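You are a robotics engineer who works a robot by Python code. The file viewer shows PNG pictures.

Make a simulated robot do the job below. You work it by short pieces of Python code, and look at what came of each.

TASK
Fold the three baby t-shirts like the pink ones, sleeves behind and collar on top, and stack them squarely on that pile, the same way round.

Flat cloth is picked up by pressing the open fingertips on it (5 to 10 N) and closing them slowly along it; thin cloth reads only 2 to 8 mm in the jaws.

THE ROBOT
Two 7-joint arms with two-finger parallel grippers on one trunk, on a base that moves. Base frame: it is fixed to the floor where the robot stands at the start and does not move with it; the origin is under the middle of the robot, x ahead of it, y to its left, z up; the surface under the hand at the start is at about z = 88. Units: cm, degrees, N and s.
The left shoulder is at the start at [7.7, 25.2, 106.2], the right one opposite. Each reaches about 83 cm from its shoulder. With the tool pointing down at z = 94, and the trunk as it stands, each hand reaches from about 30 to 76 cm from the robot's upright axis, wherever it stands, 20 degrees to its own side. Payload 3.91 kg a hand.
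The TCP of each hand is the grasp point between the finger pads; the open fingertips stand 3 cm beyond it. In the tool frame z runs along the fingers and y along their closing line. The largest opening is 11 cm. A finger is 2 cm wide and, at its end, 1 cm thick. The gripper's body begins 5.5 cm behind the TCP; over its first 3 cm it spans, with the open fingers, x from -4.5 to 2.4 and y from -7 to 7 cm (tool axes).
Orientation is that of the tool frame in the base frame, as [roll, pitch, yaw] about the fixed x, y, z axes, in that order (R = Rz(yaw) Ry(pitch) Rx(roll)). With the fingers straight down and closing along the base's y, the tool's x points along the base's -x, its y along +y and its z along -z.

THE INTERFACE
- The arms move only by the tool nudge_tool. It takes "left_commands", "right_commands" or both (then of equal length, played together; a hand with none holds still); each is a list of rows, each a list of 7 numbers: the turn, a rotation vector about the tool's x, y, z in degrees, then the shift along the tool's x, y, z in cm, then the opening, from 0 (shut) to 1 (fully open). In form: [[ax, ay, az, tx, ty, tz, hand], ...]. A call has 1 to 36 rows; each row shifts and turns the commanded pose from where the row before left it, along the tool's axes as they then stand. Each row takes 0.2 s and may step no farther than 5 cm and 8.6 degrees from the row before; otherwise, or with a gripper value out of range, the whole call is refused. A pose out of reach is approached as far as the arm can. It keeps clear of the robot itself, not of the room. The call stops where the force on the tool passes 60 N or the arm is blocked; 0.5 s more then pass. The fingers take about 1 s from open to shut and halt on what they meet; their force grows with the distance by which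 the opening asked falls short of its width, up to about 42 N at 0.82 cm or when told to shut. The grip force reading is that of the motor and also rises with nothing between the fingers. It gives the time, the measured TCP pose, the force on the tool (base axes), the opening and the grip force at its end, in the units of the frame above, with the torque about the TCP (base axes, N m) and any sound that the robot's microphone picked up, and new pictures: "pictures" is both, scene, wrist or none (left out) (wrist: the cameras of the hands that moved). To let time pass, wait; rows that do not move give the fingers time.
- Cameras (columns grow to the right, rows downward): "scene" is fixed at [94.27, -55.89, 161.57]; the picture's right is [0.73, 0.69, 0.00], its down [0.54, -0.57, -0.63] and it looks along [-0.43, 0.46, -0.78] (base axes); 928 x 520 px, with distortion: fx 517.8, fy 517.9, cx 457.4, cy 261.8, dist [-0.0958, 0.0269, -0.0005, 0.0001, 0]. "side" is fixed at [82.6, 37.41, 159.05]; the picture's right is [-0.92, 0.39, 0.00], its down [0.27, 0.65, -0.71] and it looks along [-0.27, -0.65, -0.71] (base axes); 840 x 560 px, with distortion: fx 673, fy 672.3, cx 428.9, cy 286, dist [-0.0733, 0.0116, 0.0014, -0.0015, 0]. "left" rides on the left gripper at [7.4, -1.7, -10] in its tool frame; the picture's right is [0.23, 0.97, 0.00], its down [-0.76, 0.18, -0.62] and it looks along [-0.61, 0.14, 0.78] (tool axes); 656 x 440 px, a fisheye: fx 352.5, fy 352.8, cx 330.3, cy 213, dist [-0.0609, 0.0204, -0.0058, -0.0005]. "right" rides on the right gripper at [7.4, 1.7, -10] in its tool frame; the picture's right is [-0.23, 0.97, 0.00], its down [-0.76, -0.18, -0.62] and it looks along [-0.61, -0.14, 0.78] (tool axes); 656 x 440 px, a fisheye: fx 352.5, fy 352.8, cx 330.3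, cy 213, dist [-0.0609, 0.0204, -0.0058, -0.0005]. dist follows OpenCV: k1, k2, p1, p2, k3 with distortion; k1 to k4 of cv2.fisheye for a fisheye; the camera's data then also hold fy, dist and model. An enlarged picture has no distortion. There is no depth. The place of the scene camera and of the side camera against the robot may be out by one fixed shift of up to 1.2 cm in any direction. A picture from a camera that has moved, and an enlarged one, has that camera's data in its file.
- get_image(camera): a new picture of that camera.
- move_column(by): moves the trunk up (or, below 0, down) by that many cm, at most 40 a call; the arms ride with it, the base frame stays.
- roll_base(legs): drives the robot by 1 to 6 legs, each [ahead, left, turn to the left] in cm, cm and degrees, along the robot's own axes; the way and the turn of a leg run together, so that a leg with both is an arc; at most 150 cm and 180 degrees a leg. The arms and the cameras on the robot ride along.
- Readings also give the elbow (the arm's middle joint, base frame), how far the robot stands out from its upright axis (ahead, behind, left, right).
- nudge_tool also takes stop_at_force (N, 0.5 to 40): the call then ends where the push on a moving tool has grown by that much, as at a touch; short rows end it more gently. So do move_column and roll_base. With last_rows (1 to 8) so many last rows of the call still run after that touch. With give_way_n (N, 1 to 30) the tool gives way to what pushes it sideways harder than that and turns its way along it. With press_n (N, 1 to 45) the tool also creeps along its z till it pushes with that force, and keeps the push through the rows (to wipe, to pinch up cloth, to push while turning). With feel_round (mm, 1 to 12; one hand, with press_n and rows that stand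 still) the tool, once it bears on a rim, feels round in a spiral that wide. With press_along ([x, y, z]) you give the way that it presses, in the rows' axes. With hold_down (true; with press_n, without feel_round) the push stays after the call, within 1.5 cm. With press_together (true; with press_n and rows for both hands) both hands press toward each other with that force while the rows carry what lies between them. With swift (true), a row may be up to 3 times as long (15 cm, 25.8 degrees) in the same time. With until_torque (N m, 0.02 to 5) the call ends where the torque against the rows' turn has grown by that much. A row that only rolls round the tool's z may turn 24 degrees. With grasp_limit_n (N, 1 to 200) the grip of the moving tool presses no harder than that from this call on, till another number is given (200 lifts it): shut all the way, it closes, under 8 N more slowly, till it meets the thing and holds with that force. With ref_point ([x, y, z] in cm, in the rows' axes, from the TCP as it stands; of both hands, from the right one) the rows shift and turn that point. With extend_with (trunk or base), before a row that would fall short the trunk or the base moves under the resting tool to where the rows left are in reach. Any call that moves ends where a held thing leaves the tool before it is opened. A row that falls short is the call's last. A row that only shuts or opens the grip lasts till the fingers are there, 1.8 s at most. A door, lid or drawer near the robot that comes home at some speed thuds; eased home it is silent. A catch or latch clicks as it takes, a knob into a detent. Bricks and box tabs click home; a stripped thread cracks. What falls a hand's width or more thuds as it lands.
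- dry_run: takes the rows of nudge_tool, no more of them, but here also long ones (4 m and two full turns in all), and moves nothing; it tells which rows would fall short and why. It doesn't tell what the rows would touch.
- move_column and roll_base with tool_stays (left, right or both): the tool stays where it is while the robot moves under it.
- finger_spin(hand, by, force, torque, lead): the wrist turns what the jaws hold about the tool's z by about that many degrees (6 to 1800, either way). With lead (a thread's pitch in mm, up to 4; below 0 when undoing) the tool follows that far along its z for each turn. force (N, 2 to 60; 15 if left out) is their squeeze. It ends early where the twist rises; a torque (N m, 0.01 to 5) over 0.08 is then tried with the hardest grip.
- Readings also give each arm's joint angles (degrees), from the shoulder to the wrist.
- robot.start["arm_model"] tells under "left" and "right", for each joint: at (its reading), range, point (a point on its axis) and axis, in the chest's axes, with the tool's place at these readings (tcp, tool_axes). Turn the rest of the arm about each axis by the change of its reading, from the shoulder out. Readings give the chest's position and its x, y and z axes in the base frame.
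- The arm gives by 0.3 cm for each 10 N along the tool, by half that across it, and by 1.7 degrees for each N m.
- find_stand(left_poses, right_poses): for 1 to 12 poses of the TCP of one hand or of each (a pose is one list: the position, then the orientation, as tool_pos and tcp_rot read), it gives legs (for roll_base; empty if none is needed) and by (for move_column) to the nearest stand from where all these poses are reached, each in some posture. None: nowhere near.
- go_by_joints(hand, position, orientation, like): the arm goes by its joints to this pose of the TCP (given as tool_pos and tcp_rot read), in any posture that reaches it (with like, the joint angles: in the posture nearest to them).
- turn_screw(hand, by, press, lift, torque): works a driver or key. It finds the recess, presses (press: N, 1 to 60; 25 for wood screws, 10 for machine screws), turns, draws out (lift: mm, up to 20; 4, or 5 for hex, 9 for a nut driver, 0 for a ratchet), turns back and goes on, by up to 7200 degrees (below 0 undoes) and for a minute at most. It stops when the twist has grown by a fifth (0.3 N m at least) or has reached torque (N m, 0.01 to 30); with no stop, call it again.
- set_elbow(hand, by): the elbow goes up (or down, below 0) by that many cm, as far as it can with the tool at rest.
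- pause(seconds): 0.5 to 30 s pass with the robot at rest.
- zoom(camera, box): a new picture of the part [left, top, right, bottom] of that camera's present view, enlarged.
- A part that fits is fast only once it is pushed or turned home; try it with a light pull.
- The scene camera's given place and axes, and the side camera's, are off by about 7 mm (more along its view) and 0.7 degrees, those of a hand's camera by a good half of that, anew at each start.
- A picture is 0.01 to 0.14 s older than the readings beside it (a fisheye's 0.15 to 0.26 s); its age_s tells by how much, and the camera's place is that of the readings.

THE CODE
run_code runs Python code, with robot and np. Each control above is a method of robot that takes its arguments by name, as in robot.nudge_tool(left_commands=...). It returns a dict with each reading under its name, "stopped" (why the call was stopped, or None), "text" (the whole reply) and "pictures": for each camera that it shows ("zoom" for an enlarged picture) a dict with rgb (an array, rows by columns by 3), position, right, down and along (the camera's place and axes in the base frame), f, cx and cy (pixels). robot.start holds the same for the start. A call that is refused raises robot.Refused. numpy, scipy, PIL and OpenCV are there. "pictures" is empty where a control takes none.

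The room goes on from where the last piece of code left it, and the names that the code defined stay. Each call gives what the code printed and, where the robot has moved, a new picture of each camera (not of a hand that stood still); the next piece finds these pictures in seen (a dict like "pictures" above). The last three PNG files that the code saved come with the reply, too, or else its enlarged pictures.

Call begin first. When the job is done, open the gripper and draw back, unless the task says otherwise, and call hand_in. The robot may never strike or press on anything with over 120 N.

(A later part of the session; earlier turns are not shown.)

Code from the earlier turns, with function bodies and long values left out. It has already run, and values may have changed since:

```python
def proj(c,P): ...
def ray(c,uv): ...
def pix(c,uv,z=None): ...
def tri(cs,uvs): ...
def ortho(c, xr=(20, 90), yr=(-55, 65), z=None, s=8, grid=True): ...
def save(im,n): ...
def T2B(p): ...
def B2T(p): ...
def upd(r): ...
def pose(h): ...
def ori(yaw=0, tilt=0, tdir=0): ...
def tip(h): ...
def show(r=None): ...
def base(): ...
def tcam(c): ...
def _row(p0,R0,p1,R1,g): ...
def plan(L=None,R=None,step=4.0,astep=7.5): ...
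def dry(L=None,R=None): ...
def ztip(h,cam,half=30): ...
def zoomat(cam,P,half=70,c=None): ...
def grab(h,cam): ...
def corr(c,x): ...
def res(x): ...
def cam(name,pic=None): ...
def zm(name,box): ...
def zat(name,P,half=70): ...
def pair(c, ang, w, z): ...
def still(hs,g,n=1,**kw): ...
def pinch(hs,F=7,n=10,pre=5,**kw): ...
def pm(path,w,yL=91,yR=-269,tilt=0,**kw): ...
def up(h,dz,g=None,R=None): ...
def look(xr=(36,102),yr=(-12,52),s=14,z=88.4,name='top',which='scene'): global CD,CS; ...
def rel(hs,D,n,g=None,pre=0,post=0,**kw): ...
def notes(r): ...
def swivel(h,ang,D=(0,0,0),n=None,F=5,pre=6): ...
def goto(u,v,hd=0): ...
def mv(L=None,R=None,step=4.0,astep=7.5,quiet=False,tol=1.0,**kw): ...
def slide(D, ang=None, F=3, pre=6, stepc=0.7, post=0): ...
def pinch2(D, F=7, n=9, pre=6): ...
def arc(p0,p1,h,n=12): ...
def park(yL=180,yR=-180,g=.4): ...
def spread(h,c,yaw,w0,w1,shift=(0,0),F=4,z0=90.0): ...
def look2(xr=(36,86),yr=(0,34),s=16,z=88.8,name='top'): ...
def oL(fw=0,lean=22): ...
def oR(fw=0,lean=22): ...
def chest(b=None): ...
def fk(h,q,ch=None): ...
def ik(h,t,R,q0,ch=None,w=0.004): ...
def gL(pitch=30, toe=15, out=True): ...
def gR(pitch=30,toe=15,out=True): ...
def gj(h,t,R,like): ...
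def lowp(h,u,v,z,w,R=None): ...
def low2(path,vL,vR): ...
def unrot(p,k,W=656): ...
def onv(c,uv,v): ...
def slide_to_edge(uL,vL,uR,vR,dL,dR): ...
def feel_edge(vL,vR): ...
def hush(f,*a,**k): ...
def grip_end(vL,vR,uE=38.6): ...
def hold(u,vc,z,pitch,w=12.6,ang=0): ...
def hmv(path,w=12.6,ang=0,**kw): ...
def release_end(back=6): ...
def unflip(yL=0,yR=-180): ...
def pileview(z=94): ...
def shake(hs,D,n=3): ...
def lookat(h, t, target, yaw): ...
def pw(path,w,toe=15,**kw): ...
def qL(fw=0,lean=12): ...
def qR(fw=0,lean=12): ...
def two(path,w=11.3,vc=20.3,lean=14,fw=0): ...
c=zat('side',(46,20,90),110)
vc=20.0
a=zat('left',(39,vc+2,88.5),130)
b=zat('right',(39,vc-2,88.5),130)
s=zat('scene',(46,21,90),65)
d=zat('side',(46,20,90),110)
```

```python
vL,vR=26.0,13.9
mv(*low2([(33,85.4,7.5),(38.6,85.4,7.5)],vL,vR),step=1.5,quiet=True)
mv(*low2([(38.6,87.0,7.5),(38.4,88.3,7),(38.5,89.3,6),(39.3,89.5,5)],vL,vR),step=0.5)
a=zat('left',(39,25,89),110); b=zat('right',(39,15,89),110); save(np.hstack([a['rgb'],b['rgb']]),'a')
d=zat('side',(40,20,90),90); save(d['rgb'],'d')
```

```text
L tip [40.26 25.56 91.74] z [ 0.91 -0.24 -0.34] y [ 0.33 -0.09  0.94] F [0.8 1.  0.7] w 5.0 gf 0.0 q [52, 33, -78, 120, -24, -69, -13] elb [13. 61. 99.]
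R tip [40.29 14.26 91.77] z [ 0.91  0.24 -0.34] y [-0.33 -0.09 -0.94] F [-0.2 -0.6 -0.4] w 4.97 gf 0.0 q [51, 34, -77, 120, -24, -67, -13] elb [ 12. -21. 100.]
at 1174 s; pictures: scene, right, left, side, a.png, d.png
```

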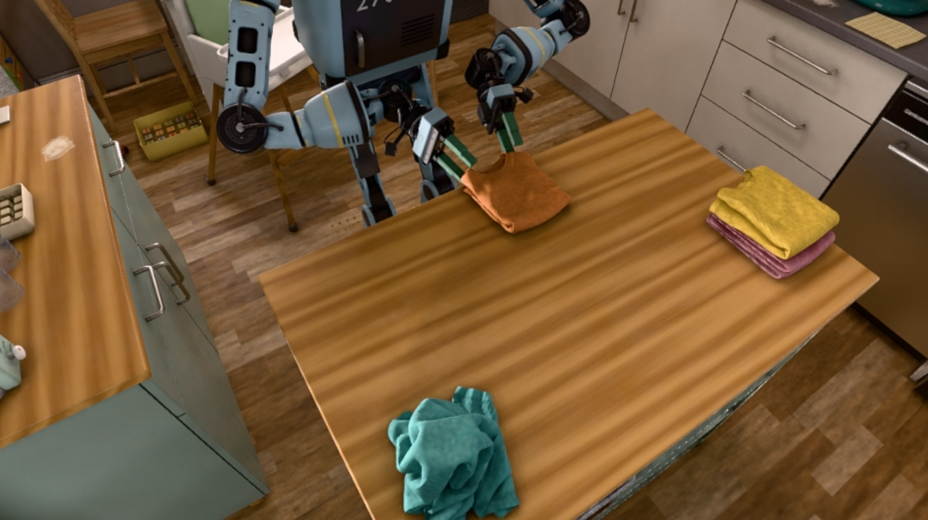

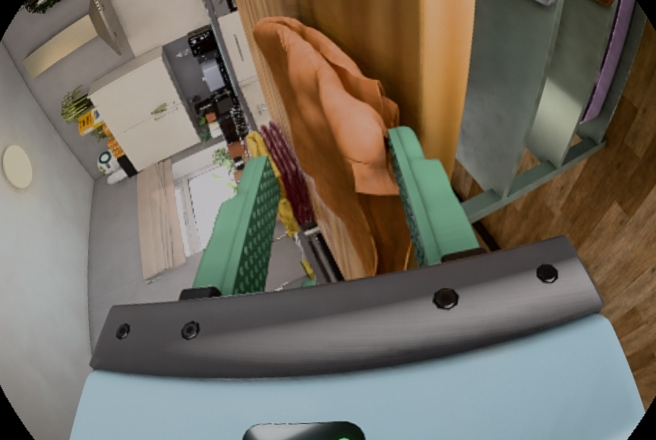

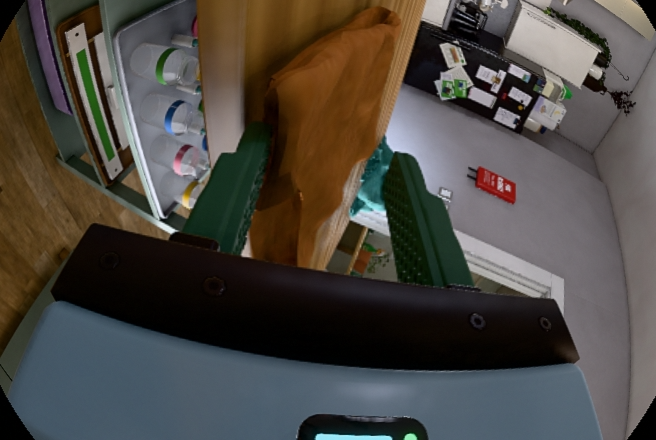

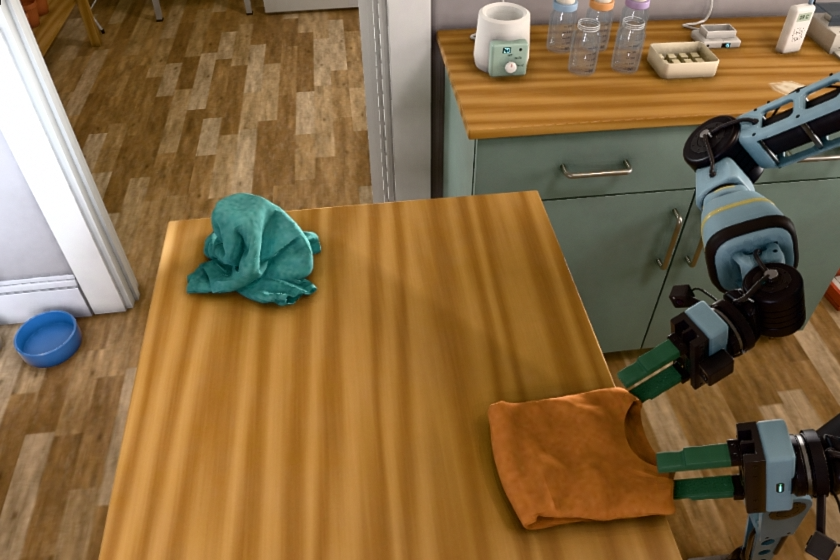

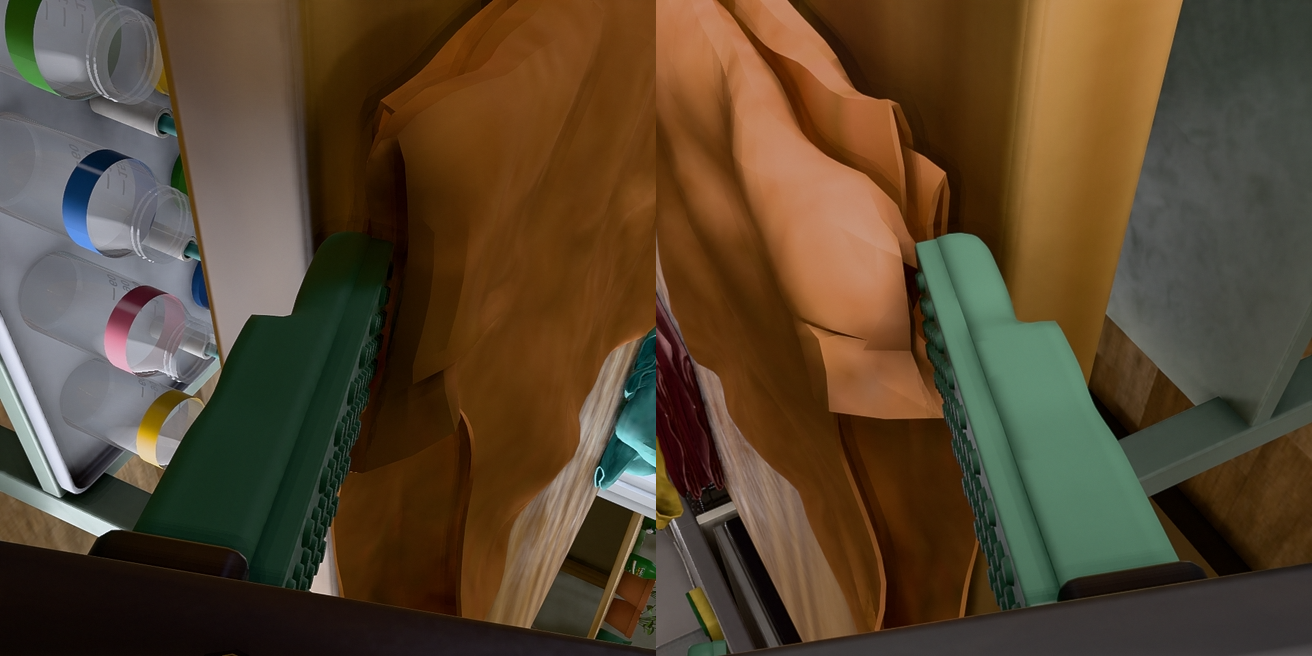

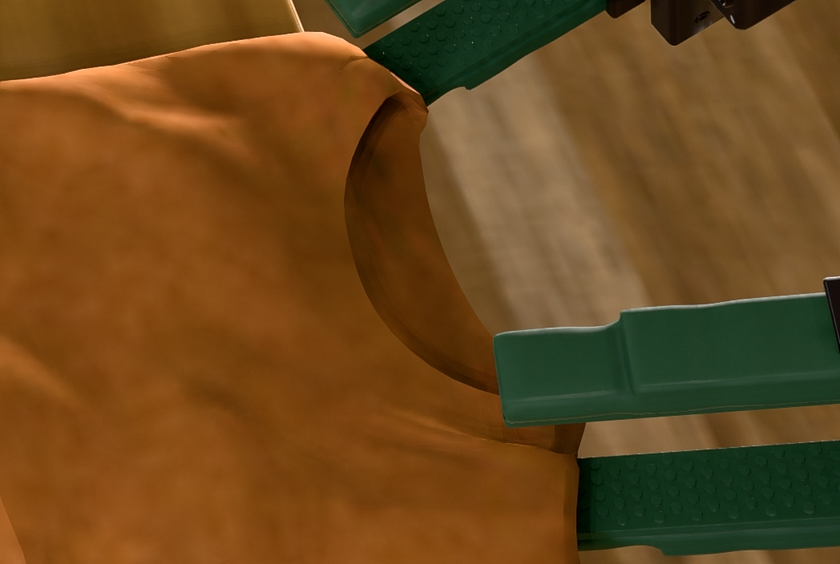

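```python
mv(*low2([(39.3,89.6,2.5),(39.3,89.6,0)],vL,vR),step=0.5,quiet=True); still('LR',0,n=4); show()
hush(rel,'LR',(0.3,0,1.6),3); rel('LR',(2.0,0,0.4),4)
a=zat('left',(41,23,89),130); b=zat('right',(41,17,89),130); save(np.hstack([a['rgb'],b['rgb']]),'a')
d=zat('side',(46,20,90),110); save(d['rgb'],'d')
```

```text
L tip [39.19 26.22 89.64] z [ 0.91 -0.24 -0.34] y [ 0.33 -0.09  0.94] F [ 0.6 -0.7  1. ] w 0.25 gf 26.9 q [49, 34, -79, 118, -28, -67, -11] elb [12. 61. 99.]
R tip [39.12 13.92 89.55] z [ 0.91  0.24 -0.34] y [-0.33 -0.08 -0.94] F [-0.2 -0.1  0.8] w 0.26 gf 41.1 q [48, 34, -78, 119, -28, -66, -11] elb [ 11. -21.  98.]
L tip [41.38 26.23 91.58] z [ 0.91 -0.24 -0.34] y [ 0.33 -0.09  0.94] F [-0.  -0.7 -0.5] w 0.25 gf 26.8 q [52, 33, -77, 118, -23, -66, -13] elb [13. 61. 99.]
R tip [41.47 13.74 91.62] z [ 0.91  0.24 -0.34] y [-0.33 -0.08 -0.94] F [0.5 0.6 0.2] w 0.26 gf 42.4 q [52, 34, -77, 118, -23, -65, -13] elb [ 13. -21. 100.]
at 1179 s; pictures: scene, right, left, side, a.png, d.png
```

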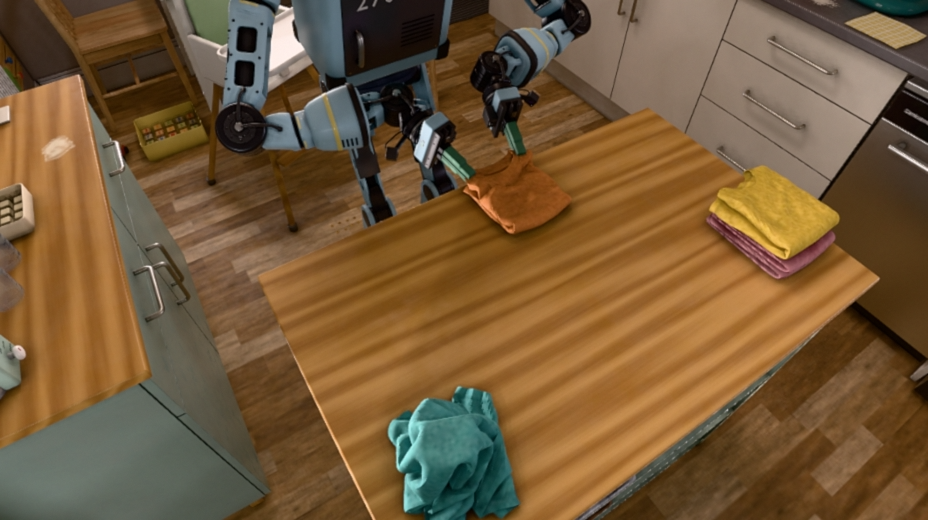

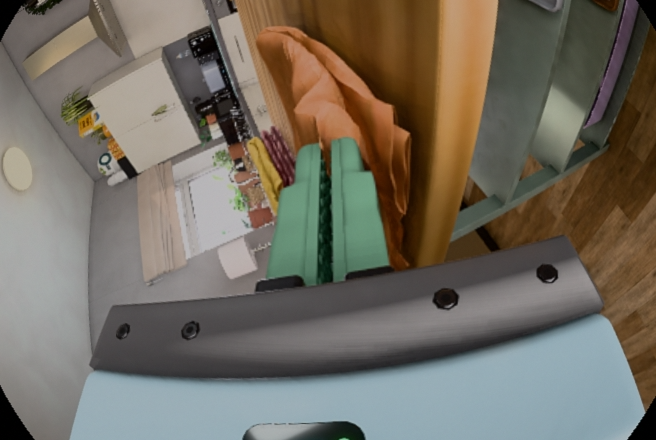

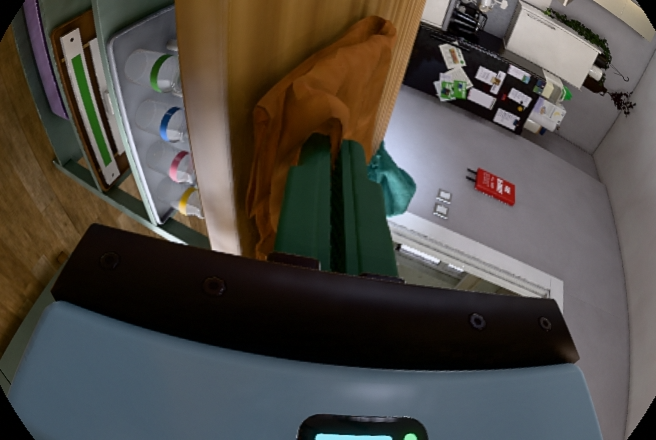

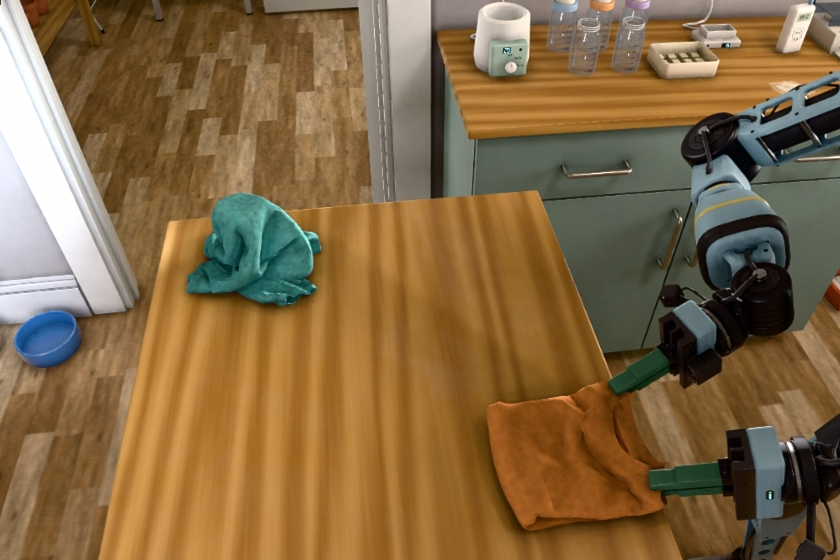

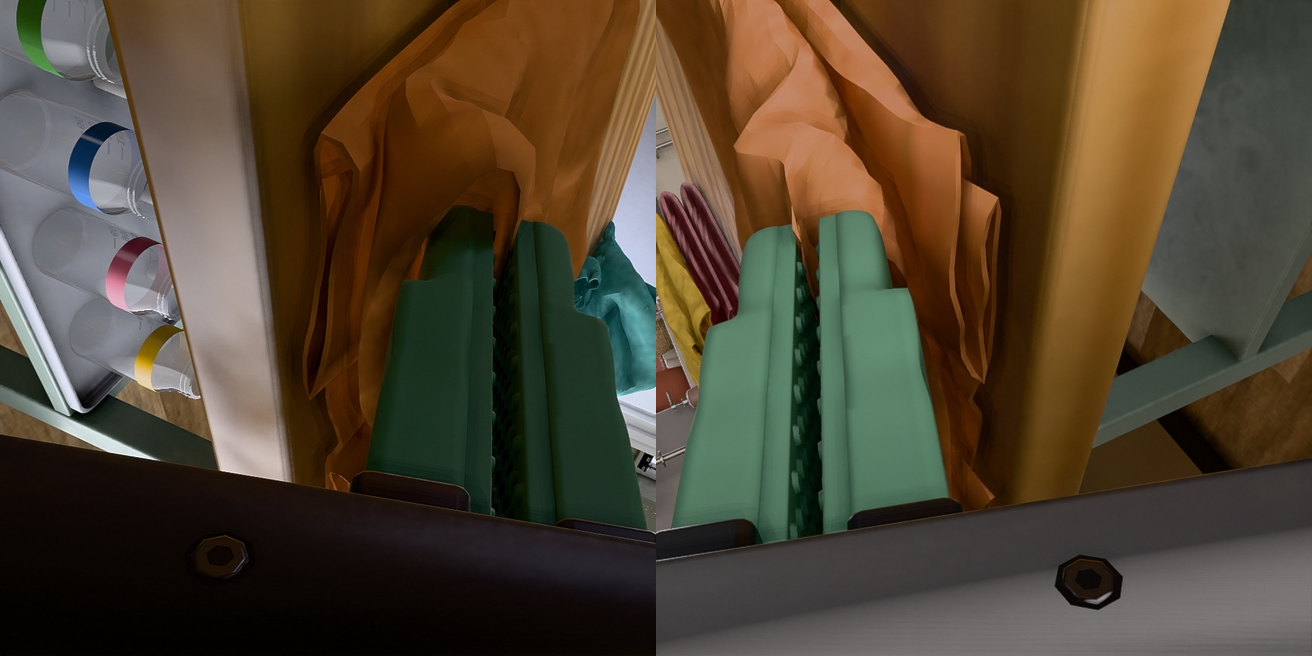

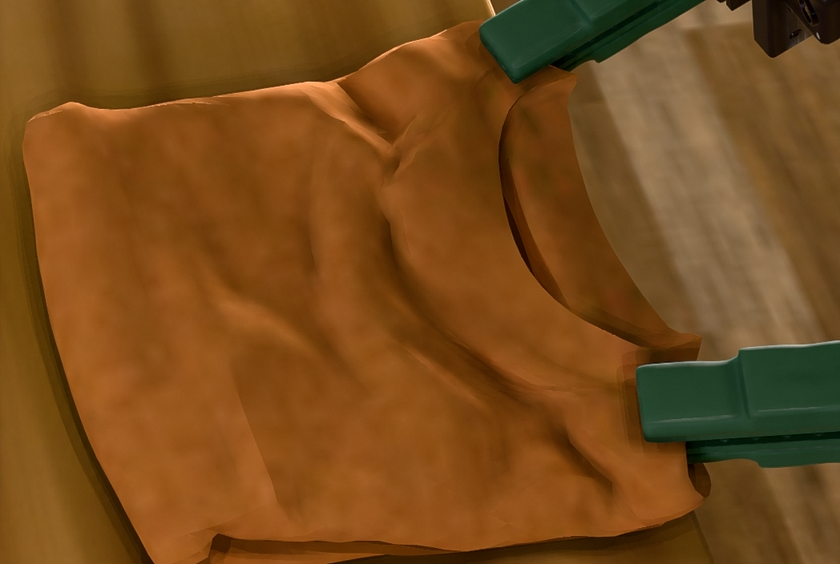

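```python
hush(rel,'LR',(0.9,0,-0.9),3)
release_end(back=4)
mv(L=[((34,vL+3.5,94),gL(22),.3),((31,vL+3,89.4),gL(20),.8)],R=[((34,vR-3.5,94),gR(22),.3),((31,vR-3,89.4),gR(20),.8)],step=2.5,quiet=True)
a=zat('left',(40,vc+2,88.5),130); b=zat('right',(40,vc-2,88.5),130); save(np.hstack([a['rgb'],b['rgb']]),'a')
d=zat('side',(46,20,90),110); save(d['rgb'],'d')
im=look((32,64),(6,36),25,89)
```

```text
at 1185 s; pictures: scene, right, left, side, a.png, d.png, top.png
```

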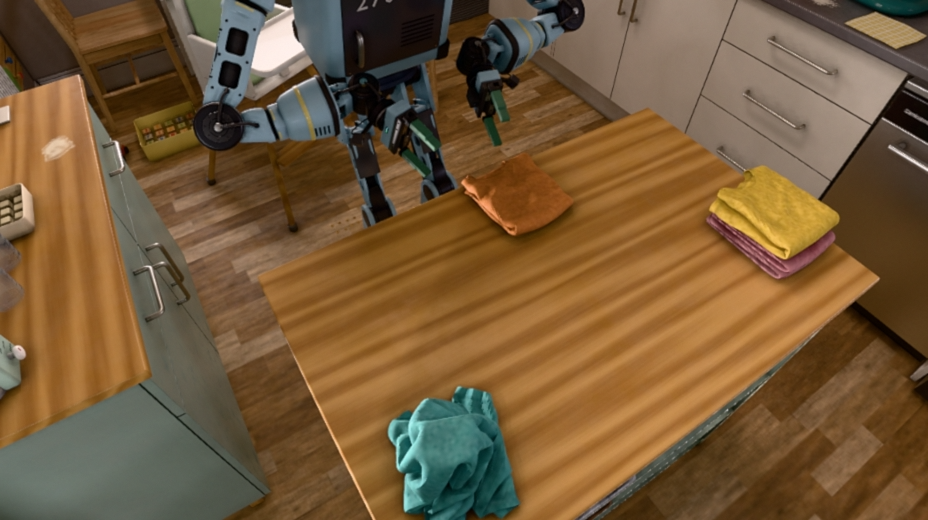

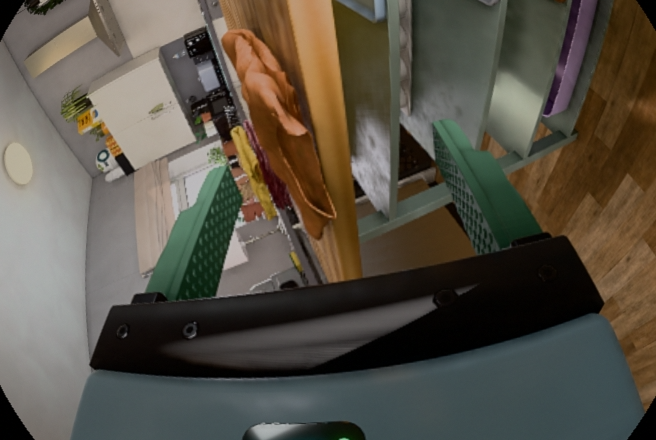

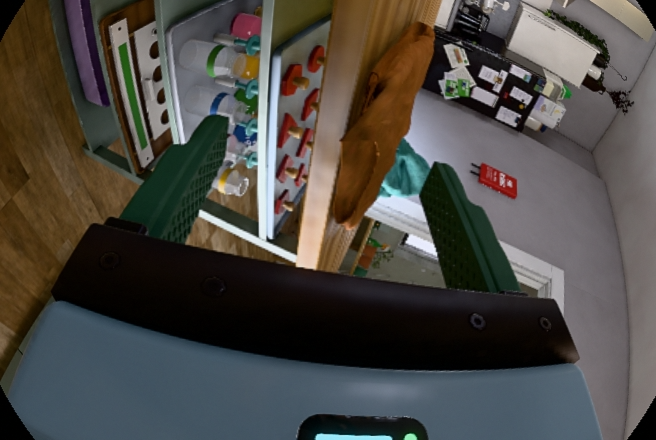

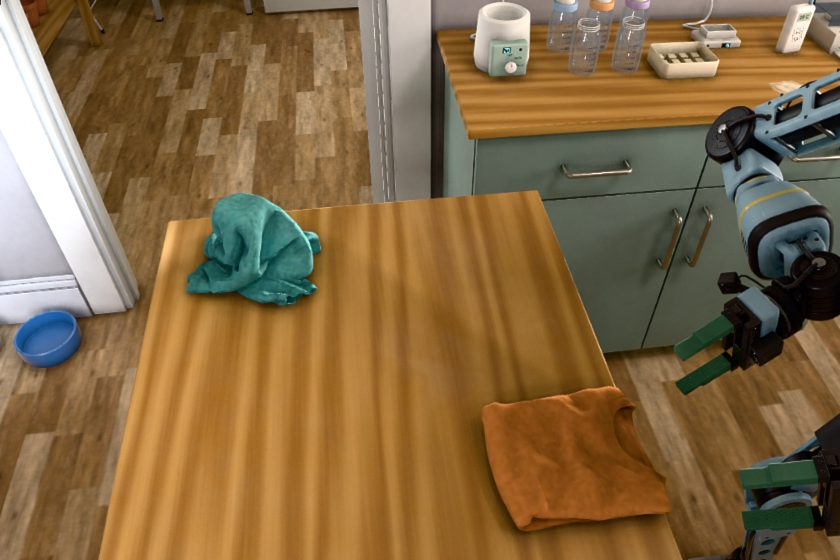

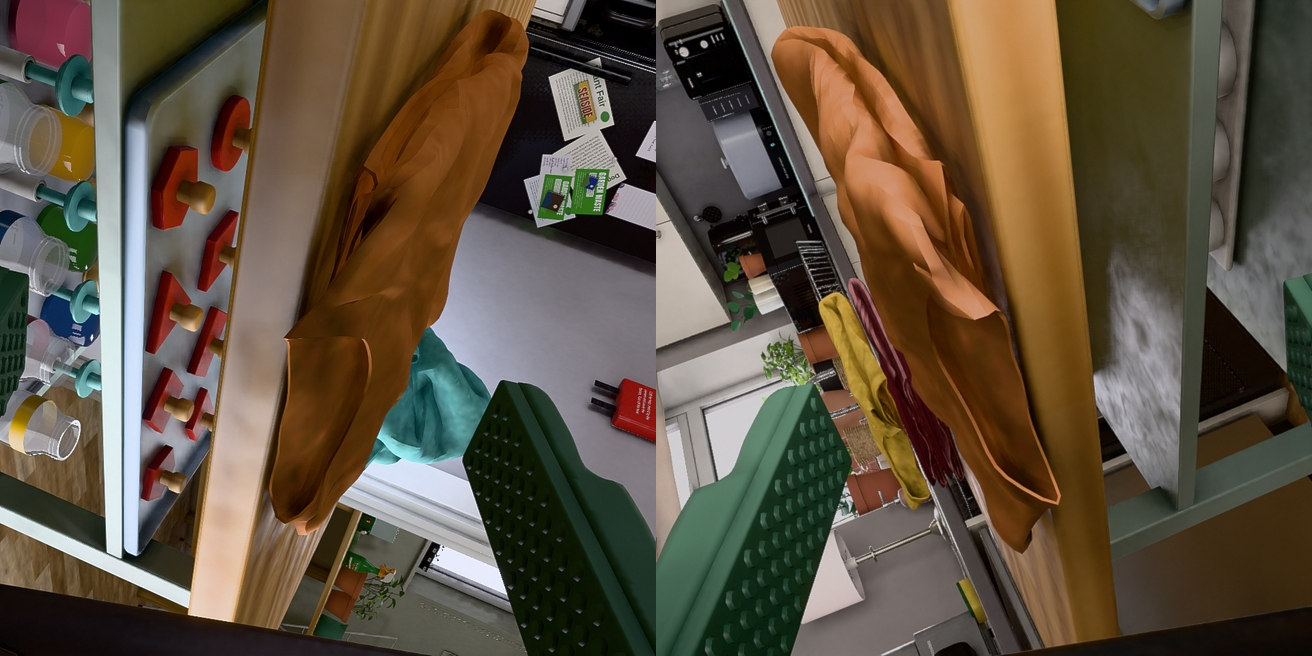

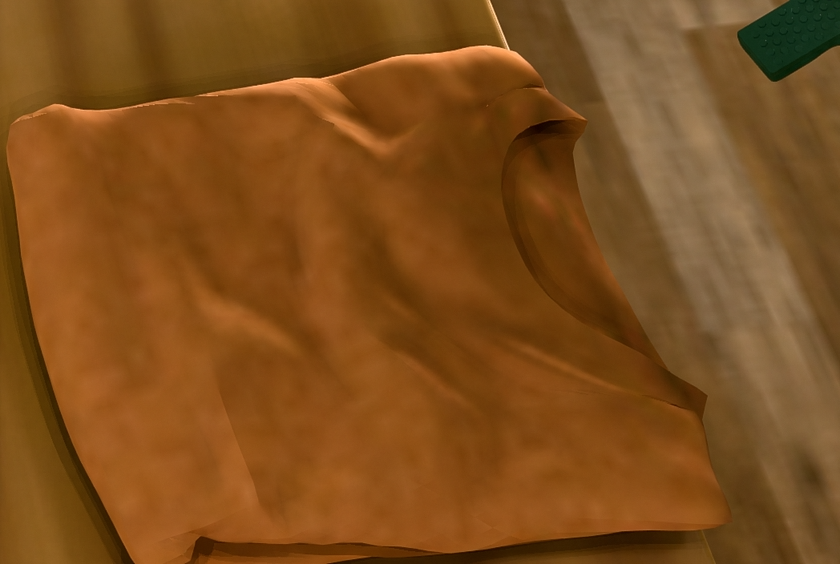

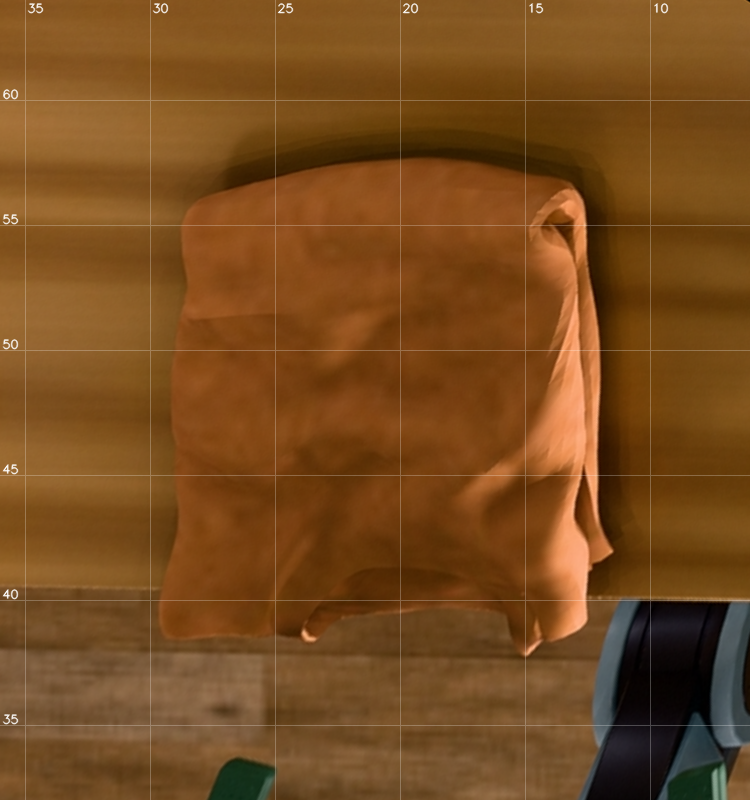

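```python
vL,vR=26.3,14.2
mv(*low2([(33,85.8,7.5),(38.6,85.8,7.5)],vL,vR),step=1.5,quiet=True)
mv(*low2([(38.6,87.0,7.5),(38.4,88.3,7),(38.5,89.3,6),(39.9,89.6,5),(40.0,89.7,2.5),(40.0,89.7,0)],vL,vR),step=0.5,quiet=True); still('LR',0,n=4); show()
hush(rel,'LR',(0.3,0,1.8),3); hush(rel,'LR',(3.3,0,0.2),6)
for h in 'LR':
    t=tip(h); mv(**{h:(t*[1,1,0]+[0,0,88.8],)},step=.3,stop_at_force=2.5,quiet=True)
show()
a=zat('left',(42,23,89),130); b=zat('right',(42,17,89),130); save(np.hstack([a['rgb'],b['rgb']]),'a')
d=zat('side',(46,20,90),110); save(d['rgb'],'d')
```

```text
L tip [40.08 26.32 89.64] z [ 0.91 -0.24 -0.34] y [ 0.33 -0.09  0.94] F [-0.3  0.   0.5] w 0.03 gf 0.0 q [50, 34, -78, 118, -27, -66, -11] elb [12. 61. 99.]
R tip [40.01 14.12 89.92] z [ 0.91  0.24 -0.34] y [-0.33 -0.09 -0.94] F [ 0.4  0.5 -0.3] w 0.16 gf 42.1 q [50, 34, -78, 118, -26, -66, -12] elb [ 12. -21.  99.]
STOPPED: stopped in row 9 (left hand): the force on the tool changed by as much as was asked; the commanded pose now lies on the row's line, as far along as the tool got
L tip [43.5  26.38 89.81] z [ 0.91 -0.24 -0.34] y [ 0.33 -0.09  0.94] F [-0.4 -0.8  2.4] w 0.03 gf 0.1 q [53, 32, -77, 112, -24, -62, -11] elb [14. 61. 99.]
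R tip [43.69 14.22 91.85] z [ 0.91  0.24 -0.34] y [-0.33 -0.09 -0.94] F [-0.5 -0.6  0.3] w 0.16 gf 41.8 q [54, 32, -75, 115, -20, -63, -14] elb [ 14. -20. 100.]
STOPPED: stopped in row 9 (right hand): the force on the tool changed by as much as was asked; the commanded pose now lies on the row's line, as far along as the tool got
L tip [43.49 26.39 89.82] z [ 0.91 -0.24 -0.34] y [ 0.33 -0.09  0.94] F [-0.7  0.4  1.6] w 0.03 gf 0.0 q [53, 32, -77, 112, -24, -62, -11] elb [14. 61. 99.]
R tip [43.61 14.23 90.18] z [ 0.91  0.24 -0.34] y [-0.33 -0.09 -0.94] F [-0.2  0.6  2.6] w 0.16 gf 41.7 q [52, 32, -76, 113, -23, -61, -13] elb [ 13. -20.  99.]
STOPPED: stopped in row 9 (right hand): the force on the tool changed by as much as was asked; the commanded pose now lies on the row's line, as far along as the tool got
L tip [43.49 26.39 89.82] z [ 0.91 -0.24 -0.34] y [ 0.33 -0.09  0.94] F [-0.7  0.4  1.6] w 0.03 gf 0.0 q [53, 32, -77, 112, -24, -62, -11] elb [14. 61. 99.]
R tip [43.61 14.23 90.18] z [ 0.91  0.24 -0.34] y [-0.33 -0.09 -0.94] F [-0.2  0.6  2.6] w 0.16 gf 41.7 q [52, 32, -76, 113, -23, -61, -13] elb [ 13. -20.  99.]
at 1201 s; pictures: scene, right, left, side, a.png, d.png
```

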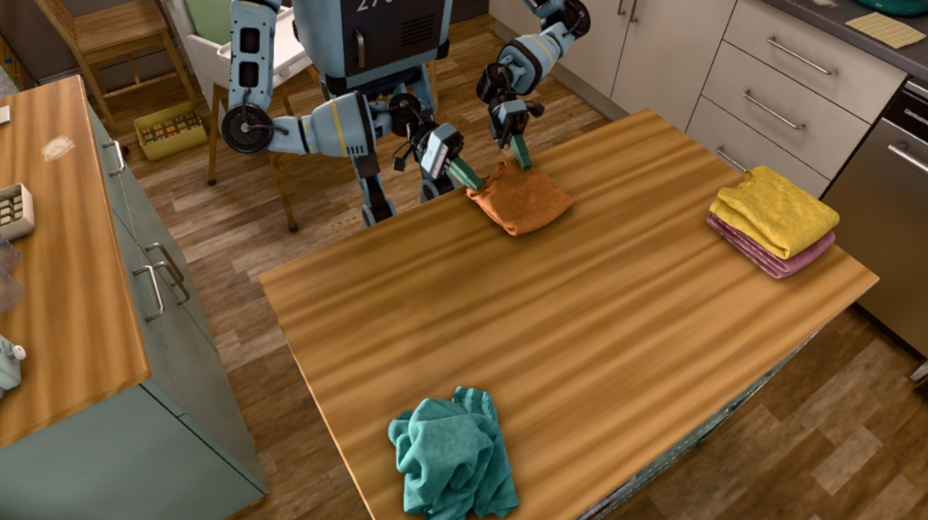

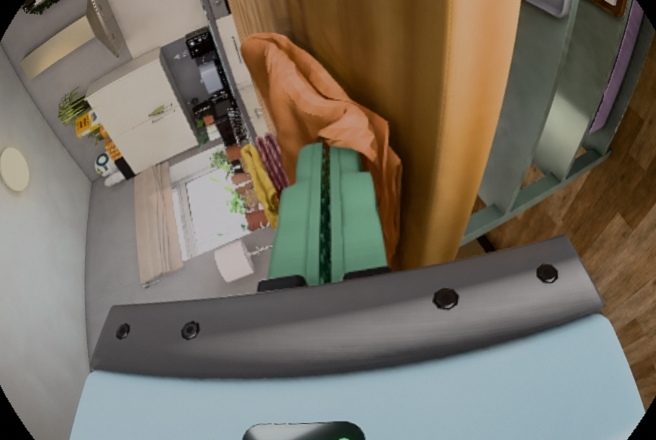

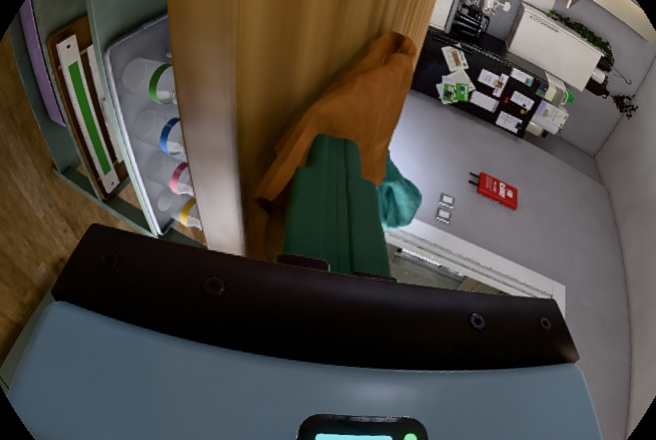

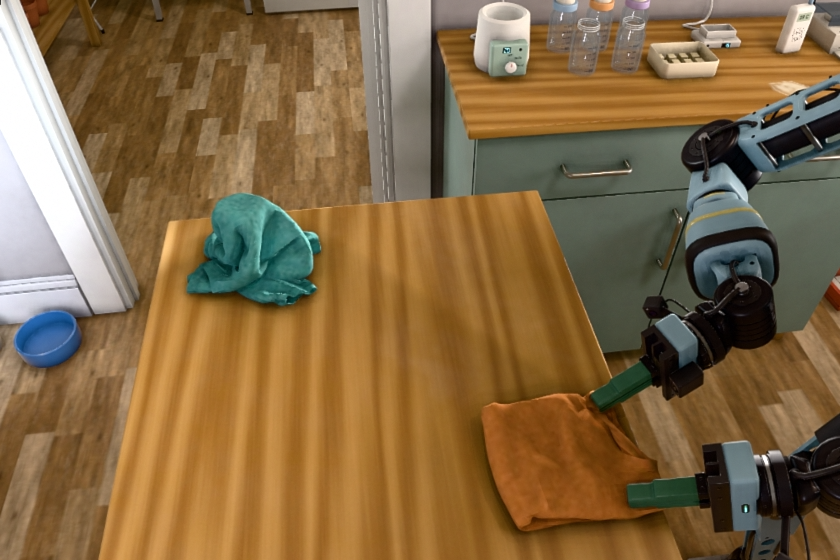

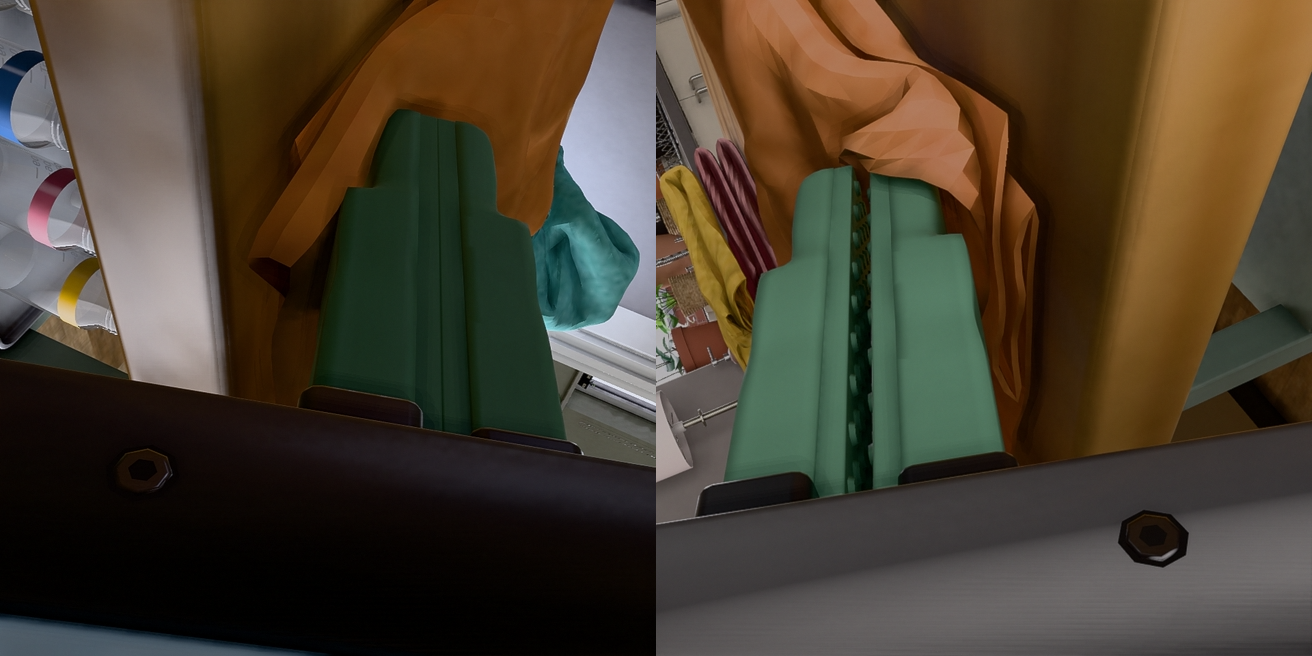

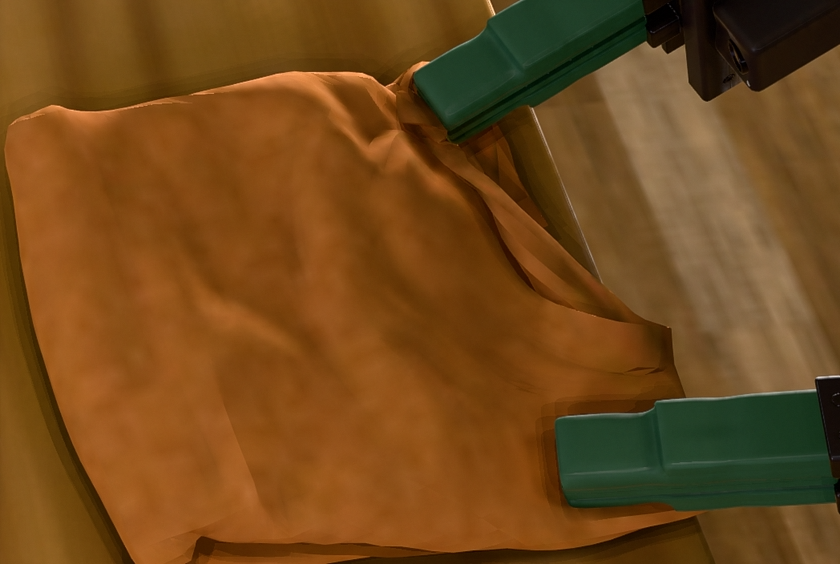

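```python
hush(rel,'R',(0,0,1.0),2); hush(rel,'R',(-4.2,-0.2,-0.4),8)
t=tip('R'); yR=-pose('R')[1][:,1]
mv(R=(t+yR*1.2,None,3/11),step=.3,quiet=True); still('R',3/11,n=2)
mv(R=[(tip('R')+[-3.5,-.5,.3],),((35,14,95),gR(25),0.)],step=.9,quiet=True)
d=zat('side',(46,20,90),110); save(d['rgb'],'d')
b=zat('right',(42,17,89),130); save(b['rgb'],'b')
```

```text
at 1208 s; pictures: scene, right, side, d.png, b.png
```

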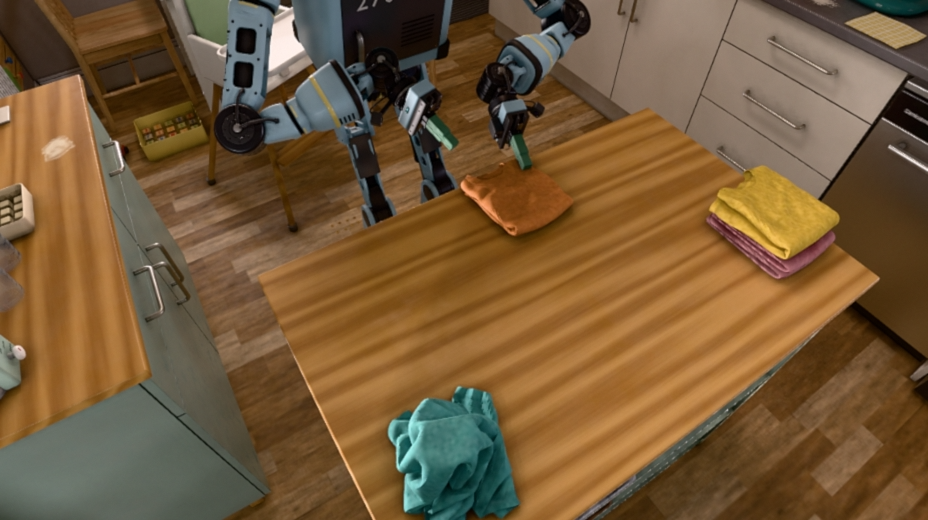

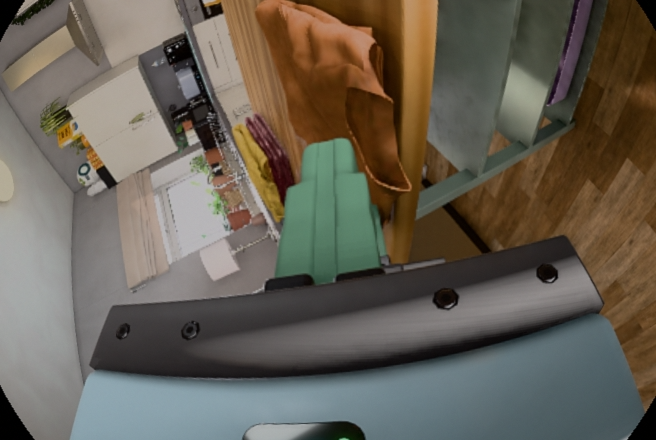

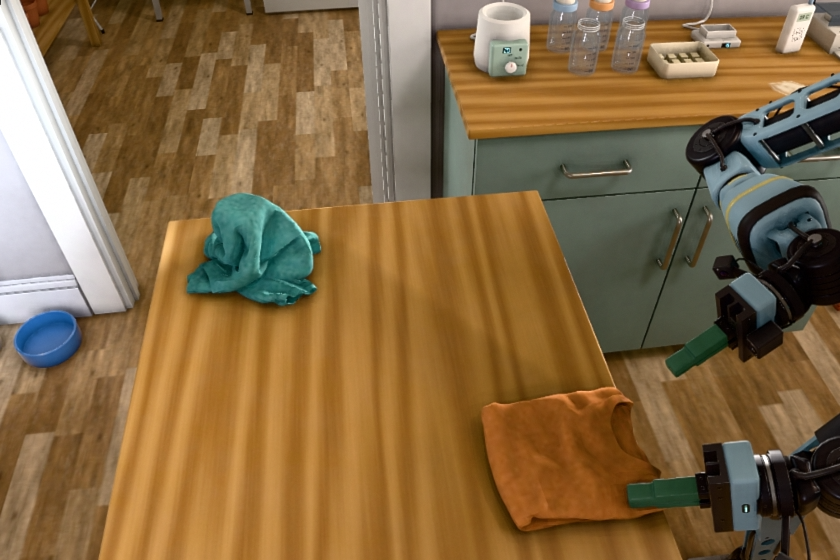

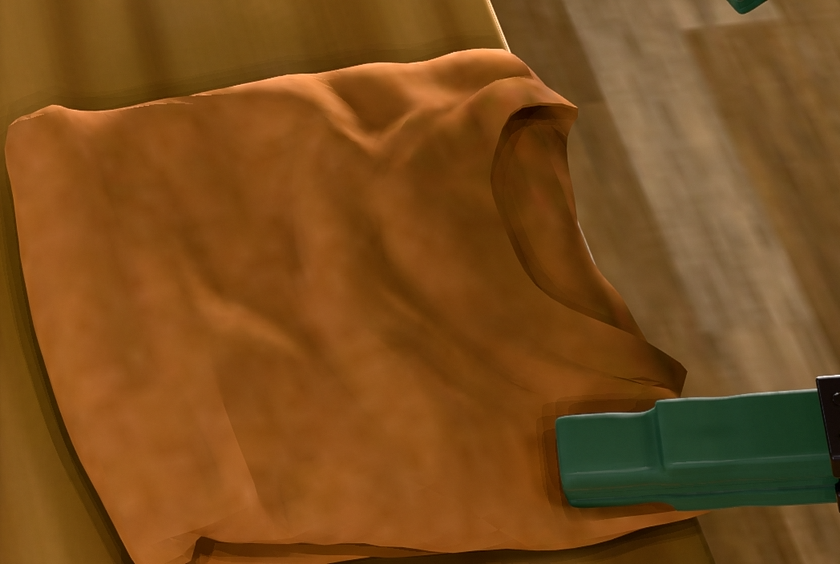

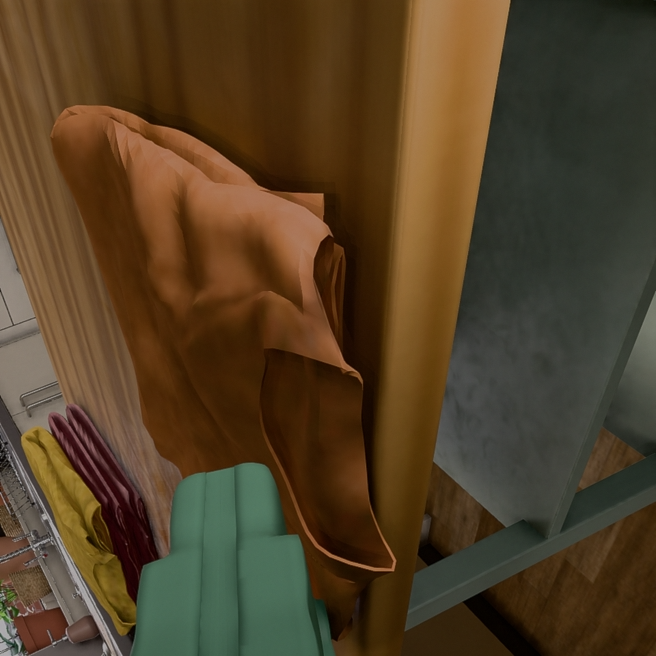

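```python
mv(L=[up('L',4),((38,28,96),gL(25))],quiet=True)
hush(slide_to_edge,47.5,25.3,47.5,15.3,-3.5,-3.6)
show()
a=zat('left',(38,vc+2,88),130); b=zat('right',(38,vc-2,88),130); save(np.hstack([a['rgb'],b['rgb']]),'a')
d=zat('side',(44,20,90),110); save(d['rgb'],'d')
```

```text
L tip [30.95 27.93 89.39] z [ 0.91 -0.24 -0.35] y [ 0.33 -0.09  0.94] F [ 0.4 -0.5 -0.6] w 8.83 gf 0.0 q [42, 39, -84, 130, -38, -74, -10] elb [ 8. 64. 98.]
R tip [30.89 12.54 89.26] z [ 0.91  0.24 -0.34] y [-0.33 -0.09 -0.94] F [0.1 0.5 0.3] w 8.82 gf 0.0 q [39, 39, -81, 130, -38, -72, -12] elb [  6. -23.  97.]
at 1221 s; pictures: scene, right, left, side, a.png, d.png
```

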